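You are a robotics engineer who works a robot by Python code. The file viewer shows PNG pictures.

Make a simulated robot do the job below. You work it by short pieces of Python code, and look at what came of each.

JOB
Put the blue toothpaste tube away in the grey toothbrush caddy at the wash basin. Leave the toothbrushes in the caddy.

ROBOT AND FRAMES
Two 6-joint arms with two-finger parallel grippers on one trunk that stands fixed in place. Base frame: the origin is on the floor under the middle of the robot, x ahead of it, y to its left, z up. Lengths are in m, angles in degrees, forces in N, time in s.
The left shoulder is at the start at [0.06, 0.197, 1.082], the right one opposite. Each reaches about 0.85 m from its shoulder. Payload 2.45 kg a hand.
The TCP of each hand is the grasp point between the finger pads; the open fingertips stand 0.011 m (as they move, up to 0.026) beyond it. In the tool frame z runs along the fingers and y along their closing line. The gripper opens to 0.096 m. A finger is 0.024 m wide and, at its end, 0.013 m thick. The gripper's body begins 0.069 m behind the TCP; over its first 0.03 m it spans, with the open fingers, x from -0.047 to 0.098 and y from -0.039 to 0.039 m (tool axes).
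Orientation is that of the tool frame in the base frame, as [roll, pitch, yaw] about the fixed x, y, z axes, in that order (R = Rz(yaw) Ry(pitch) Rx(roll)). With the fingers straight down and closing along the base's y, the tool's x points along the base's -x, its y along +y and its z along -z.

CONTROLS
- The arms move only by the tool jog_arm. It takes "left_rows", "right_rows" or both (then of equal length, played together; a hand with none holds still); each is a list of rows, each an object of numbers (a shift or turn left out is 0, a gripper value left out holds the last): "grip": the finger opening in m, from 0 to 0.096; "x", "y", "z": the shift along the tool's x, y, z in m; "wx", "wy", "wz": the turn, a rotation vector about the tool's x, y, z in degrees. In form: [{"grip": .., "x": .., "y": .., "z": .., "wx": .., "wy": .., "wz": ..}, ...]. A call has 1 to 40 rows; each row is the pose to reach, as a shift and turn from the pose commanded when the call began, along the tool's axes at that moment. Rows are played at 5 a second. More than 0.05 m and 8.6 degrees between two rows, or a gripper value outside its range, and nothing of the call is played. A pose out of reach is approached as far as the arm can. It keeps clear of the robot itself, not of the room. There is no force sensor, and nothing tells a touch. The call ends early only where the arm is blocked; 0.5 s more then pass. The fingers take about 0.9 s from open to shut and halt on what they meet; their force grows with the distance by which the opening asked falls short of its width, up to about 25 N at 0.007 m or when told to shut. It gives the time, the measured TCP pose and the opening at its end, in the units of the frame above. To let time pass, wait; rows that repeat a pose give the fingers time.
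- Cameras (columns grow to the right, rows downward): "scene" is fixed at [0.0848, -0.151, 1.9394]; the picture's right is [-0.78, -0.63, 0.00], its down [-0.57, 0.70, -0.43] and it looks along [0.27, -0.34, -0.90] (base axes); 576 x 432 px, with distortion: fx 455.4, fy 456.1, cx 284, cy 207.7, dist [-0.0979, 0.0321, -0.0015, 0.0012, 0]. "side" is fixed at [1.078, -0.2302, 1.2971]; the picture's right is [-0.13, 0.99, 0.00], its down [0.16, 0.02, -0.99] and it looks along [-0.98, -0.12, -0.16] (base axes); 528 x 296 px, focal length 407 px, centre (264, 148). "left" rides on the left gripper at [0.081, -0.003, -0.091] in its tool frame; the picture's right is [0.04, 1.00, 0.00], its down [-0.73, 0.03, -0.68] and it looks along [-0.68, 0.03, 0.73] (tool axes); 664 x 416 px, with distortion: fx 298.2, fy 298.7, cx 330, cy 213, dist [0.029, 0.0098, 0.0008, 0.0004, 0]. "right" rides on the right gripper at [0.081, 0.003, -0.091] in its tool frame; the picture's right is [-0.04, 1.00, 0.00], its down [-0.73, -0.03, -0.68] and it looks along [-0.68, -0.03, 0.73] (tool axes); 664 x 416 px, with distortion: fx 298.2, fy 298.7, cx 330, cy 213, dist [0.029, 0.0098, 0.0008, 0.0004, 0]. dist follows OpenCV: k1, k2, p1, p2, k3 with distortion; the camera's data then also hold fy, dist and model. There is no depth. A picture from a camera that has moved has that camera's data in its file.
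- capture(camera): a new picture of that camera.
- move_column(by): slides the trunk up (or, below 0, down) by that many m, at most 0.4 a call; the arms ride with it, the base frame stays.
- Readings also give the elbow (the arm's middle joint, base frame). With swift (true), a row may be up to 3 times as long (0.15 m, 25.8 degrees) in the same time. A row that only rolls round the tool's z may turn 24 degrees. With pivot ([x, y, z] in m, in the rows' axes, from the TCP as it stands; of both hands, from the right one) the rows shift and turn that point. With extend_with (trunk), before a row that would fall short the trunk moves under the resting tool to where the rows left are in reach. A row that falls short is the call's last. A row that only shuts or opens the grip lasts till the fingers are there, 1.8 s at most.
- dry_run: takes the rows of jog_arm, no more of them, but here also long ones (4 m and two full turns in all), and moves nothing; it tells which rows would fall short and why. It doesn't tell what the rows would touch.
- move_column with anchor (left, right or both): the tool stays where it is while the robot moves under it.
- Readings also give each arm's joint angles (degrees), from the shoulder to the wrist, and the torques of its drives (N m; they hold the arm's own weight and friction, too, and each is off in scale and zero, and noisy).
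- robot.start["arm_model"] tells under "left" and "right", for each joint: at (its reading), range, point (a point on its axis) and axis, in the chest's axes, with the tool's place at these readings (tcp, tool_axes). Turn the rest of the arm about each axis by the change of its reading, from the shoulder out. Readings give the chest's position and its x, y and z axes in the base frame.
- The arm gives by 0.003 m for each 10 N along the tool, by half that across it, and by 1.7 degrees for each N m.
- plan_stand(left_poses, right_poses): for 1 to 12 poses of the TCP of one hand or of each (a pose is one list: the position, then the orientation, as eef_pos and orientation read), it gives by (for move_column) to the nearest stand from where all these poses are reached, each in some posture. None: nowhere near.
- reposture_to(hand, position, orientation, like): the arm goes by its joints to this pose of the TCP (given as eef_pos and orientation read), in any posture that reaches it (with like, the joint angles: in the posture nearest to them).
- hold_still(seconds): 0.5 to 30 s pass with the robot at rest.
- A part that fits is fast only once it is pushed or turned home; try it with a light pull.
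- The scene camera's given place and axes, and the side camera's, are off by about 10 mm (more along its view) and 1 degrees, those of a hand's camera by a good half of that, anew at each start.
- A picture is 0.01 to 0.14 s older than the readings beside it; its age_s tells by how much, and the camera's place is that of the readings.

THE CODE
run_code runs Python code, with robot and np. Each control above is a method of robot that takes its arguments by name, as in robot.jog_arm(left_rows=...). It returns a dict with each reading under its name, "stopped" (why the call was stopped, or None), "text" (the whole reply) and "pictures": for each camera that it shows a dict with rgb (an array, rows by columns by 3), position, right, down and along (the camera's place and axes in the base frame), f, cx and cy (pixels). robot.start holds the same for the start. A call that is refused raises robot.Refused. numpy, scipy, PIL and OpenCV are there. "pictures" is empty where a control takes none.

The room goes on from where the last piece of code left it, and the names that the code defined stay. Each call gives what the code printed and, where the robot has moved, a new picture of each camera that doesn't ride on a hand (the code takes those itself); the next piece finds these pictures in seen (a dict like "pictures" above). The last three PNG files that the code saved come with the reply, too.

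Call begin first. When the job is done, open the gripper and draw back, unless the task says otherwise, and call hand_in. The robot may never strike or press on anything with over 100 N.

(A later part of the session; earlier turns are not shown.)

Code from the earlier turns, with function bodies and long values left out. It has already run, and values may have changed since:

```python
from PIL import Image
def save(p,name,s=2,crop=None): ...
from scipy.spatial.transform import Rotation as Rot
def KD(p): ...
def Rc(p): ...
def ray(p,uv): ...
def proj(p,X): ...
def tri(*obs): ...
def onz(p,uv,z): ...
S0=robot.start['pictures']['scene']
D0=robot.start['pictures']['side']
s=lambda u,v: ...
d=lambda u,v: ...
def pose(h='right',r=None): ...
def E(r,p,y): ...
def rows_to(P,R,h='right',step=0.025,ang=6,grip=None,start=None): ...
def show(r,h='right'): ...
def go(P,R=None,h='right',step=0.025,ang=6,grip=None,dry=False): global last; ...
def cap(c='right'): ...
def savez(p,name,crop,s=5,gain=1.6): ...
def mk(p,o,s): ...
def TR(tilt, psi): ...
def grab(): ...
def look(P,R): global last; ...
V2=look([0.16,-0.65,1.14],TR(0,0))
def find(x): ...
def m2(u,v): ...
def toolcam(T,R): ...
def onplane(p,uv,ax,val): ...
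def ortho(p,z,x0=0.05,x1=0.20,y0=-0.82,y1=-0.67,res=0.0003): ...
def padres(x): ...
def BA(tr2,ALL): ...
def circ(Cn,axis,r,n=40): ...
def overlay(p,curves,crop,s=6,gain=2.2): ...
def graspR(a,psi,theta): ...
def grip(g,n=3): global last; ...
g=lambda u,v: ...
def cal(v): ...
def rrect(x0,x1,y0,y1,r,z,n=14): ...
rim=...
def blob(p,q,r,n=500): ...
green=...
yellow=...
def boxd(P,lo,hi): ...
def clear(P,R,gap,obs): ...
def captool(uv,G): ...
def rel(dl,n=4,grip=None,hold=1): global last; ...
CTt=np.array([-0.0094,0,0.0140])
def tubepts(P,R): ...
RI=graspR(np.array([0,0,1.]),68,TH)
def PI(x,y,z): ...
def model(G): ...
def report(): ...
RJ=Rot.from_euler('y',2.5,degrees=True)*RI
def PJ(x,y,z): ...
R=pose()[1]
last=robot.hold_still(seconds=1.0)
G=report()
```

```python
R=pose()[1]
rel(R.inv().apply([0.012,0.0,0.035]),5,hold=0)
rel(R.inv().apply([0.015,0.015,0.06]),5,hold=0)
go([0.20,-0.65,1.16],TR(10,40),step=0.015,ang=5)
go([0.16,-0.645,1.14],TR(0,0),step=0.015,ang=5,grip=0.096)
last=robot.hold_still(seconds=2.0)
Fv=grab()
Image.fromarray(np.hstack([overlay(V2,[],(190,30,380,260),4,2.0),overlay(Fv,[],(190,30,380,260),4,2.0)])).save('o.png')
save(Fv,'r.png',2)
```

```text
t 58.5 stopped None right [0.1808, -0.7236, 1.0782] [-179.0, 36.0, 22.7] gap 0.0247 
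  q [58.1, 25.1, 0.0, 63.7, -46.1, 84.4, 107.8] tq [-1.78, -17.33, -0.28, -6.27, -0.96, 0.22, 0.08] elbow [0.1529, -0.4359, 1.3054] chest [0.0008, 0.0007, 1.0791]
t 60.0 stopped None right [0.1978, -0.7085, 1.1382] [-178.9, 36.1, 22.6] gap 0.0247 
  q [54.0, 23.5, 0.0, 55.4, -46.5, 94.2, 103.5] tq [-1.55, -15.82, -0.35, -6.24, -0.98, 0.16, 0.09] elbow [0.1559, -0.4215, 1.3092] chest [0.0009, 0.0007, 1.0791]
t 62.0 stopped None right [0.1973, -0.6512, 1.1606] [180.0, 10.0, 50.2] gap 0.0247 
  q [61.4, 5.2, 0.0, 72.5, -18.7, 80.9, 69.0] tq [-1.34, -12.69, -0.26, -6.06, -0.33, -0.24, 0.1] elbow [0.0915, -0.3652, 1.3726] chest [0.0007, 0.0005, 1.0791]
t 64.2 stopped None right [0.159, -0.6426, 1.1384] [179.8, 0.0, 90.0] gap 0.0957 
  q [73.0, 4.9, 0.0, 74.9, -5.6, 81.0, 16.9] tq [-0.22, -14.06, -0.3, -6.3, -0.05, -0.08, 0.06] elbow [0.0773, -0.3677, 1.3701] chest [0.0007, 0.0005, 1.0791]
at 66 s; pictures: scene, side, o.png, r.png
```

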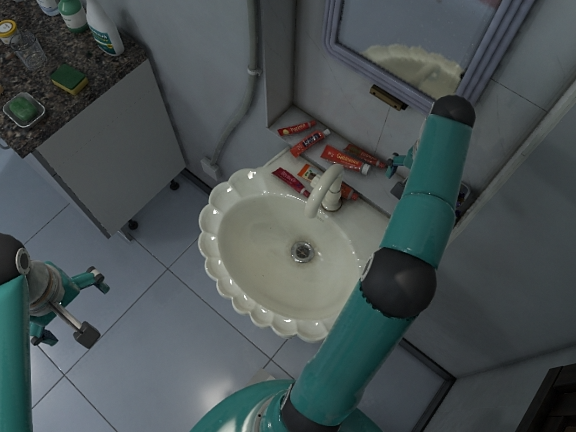

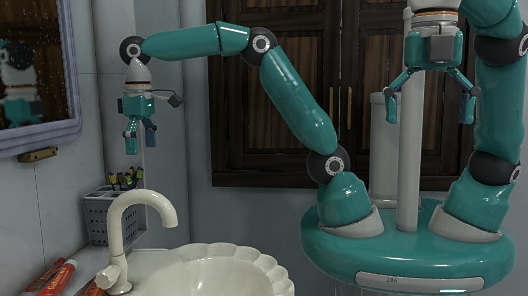

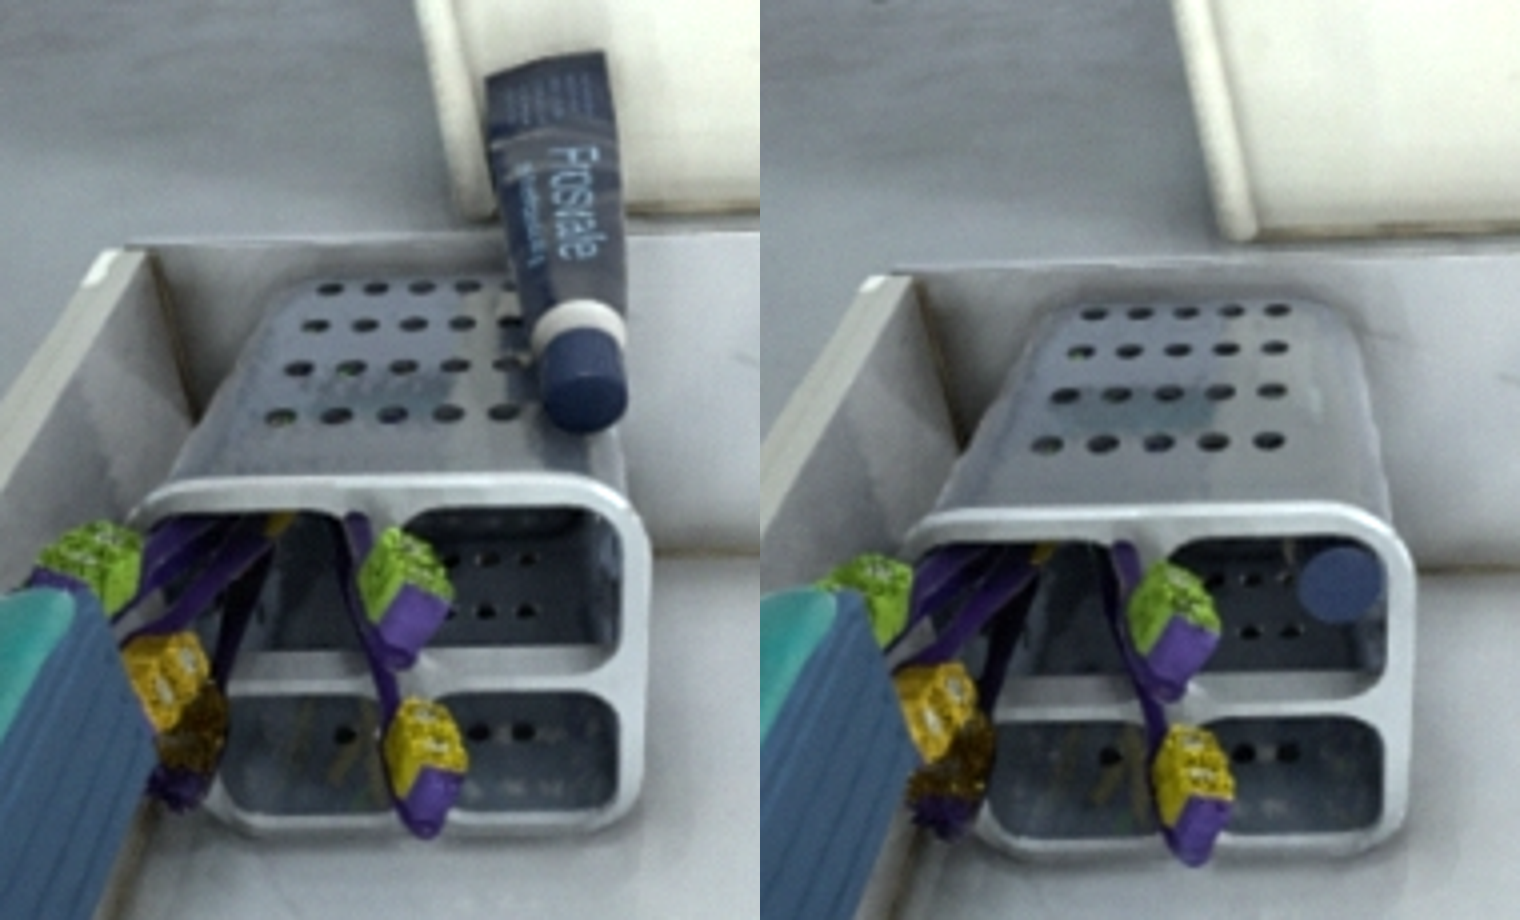

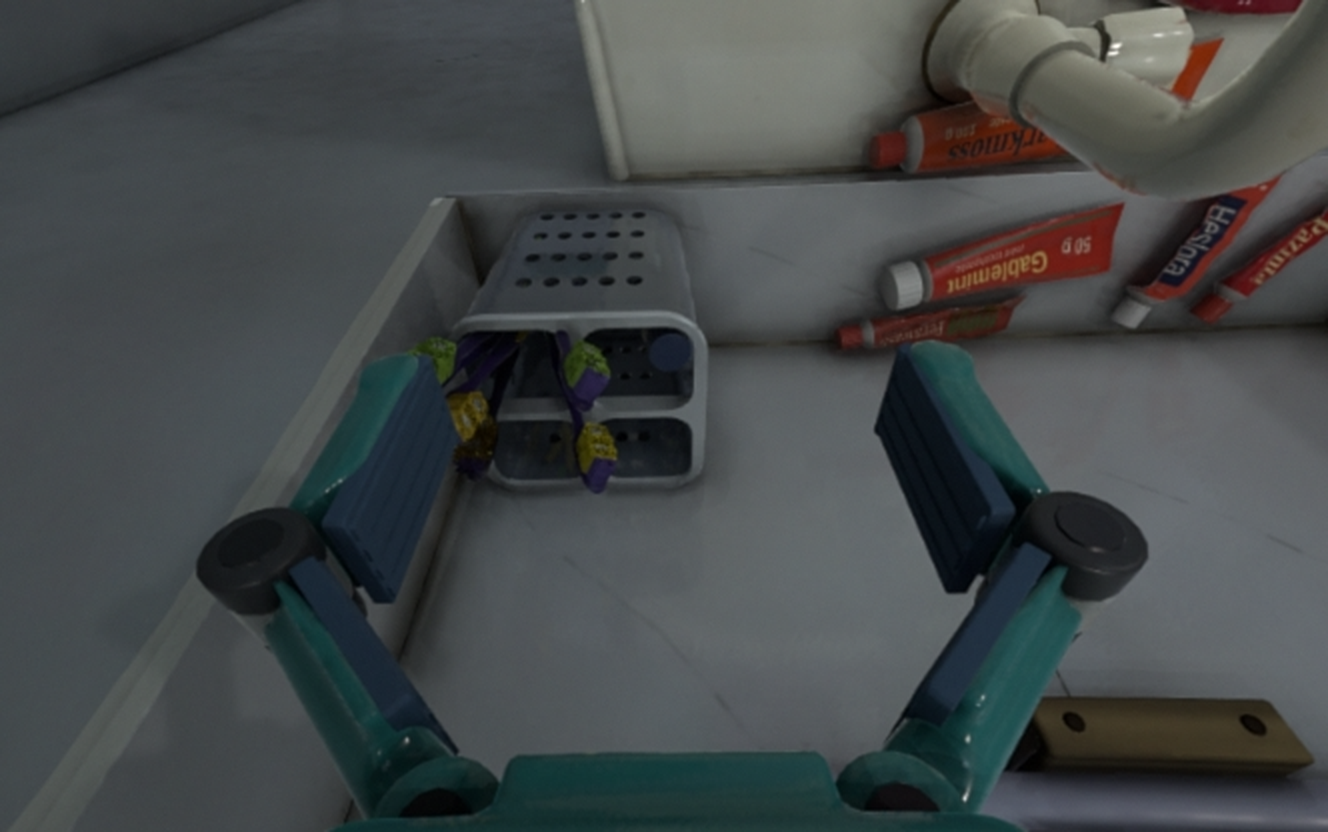

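```python
go([0.18,-0.52,1.23],TR(0,0))
go([0.2942,-0.4106,1.2888],E(180,0,179.9))
last=robot.hold_still(seconds=2.0)
Sn=cap('scene');Dn=cap('side')
Image.fromarray(np.hstack([overlay(S0,[],(370,130,490,260),5,1.9),overlay(Sn,[],(370,130,490,260),5,1.9)])).save('s.png')
Image.fromarray(np.hstack([overlay(D0,[],(0,140,190,296),4,1.6),overlay(Dn,[],(0,140,190,296),4,1.6)])).save('d.png')
```

```text
t 68.1 stopped None right [0.1837, -0.519, 1.231] [-179.7, -0.2, 89.8] gap 0.0957 
  q [54.6, -13.5, 0.0, 84.6, -11.6, 92.5, 33.5] tq [0.04, -7.63, -0.43, -6.39, 0.0, 0.04, 0.02] elbow [0.0349, -0.2774, 1.406] chest [0.0007, 0.0007, 1.0791]
t 71.7 stopped None right [0.2908, -0.4123, 1.2871] [-179.6, 0.1, 179.8] gap 0.0957 
  q [13.2, -8.5, 0.0, 76.4, -20.7, 106.0, -19.9] tq [-1.74, -5.22, -0.27, -5.8, -0.03, 0.05, 0.07] elbow [0.0457, -0.3102, 1.3987] chest [0.0007, 0.0007, 1.0791]
at 74 s; pictures: scene, side, s.png, d.png
```

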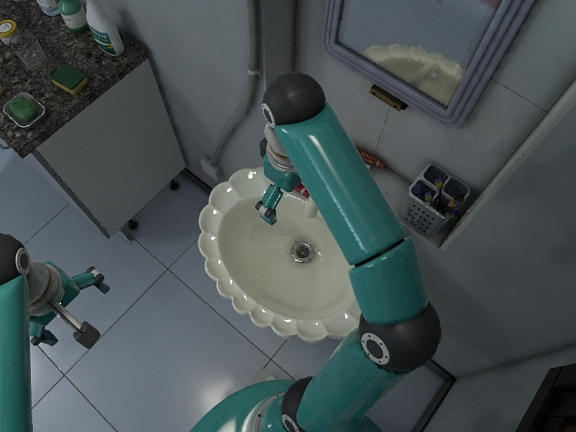

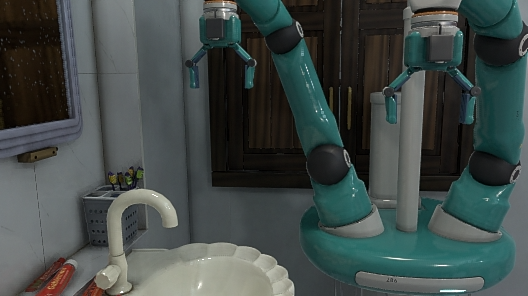

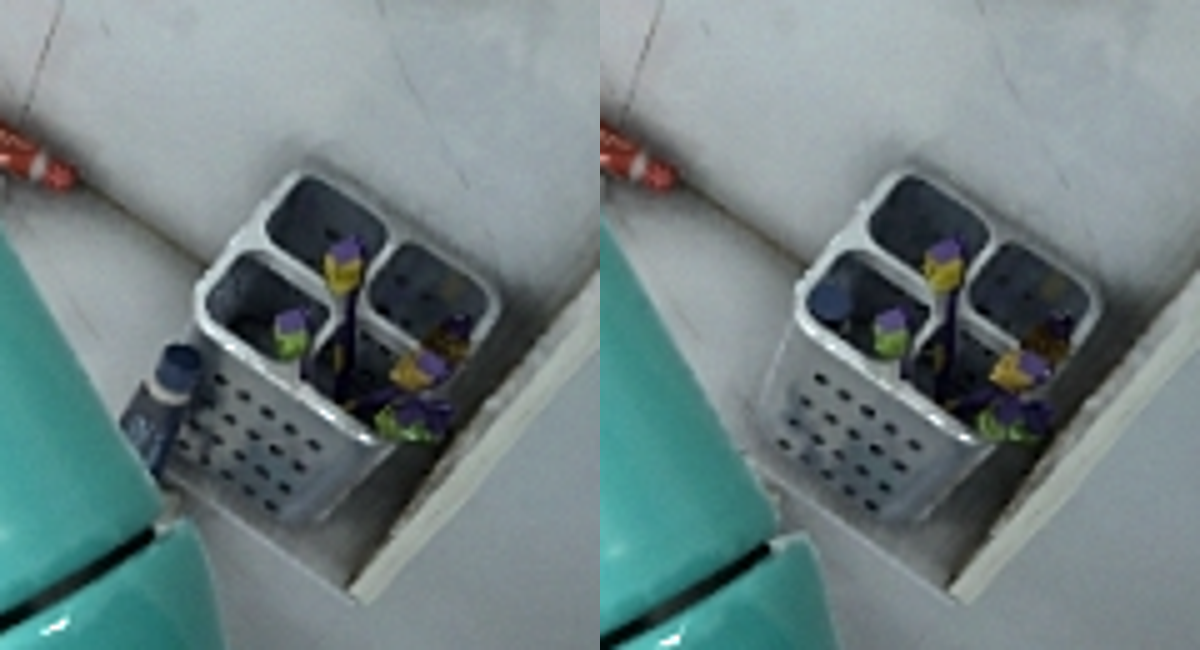

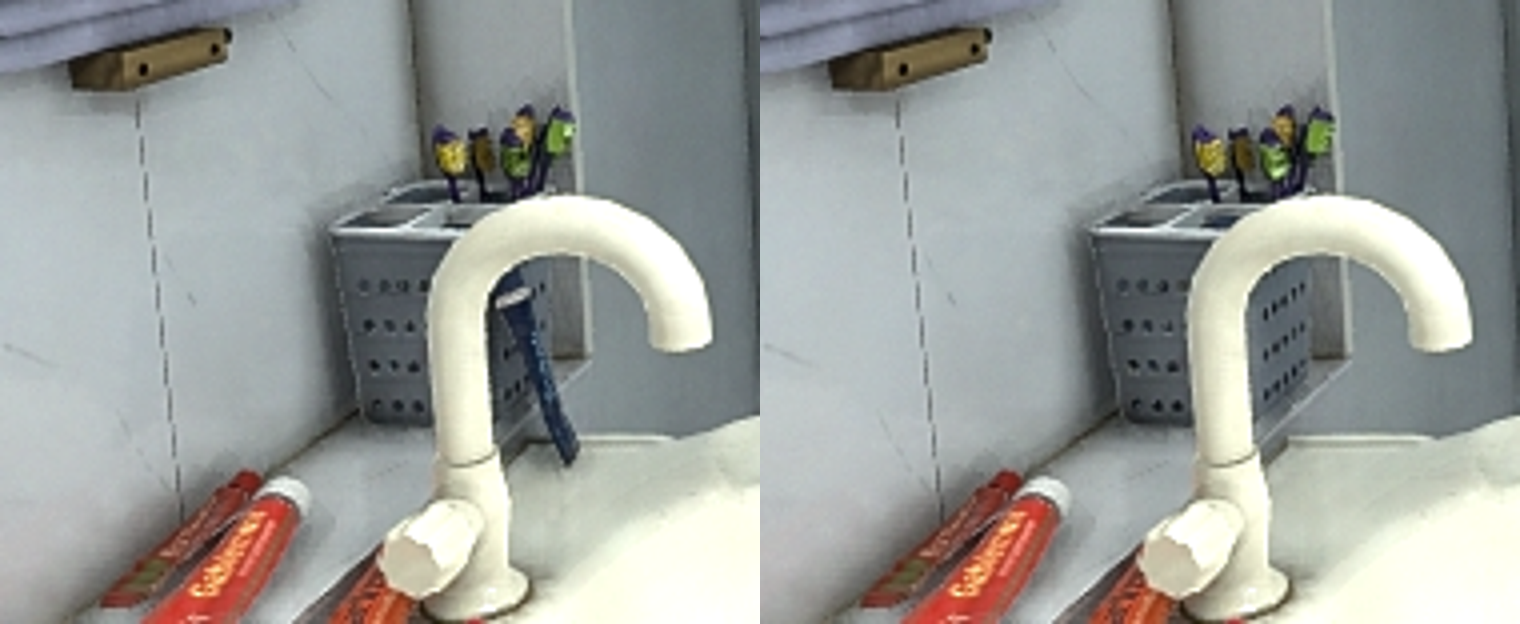

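Request:
hand_in()

```text
Handed in.
```

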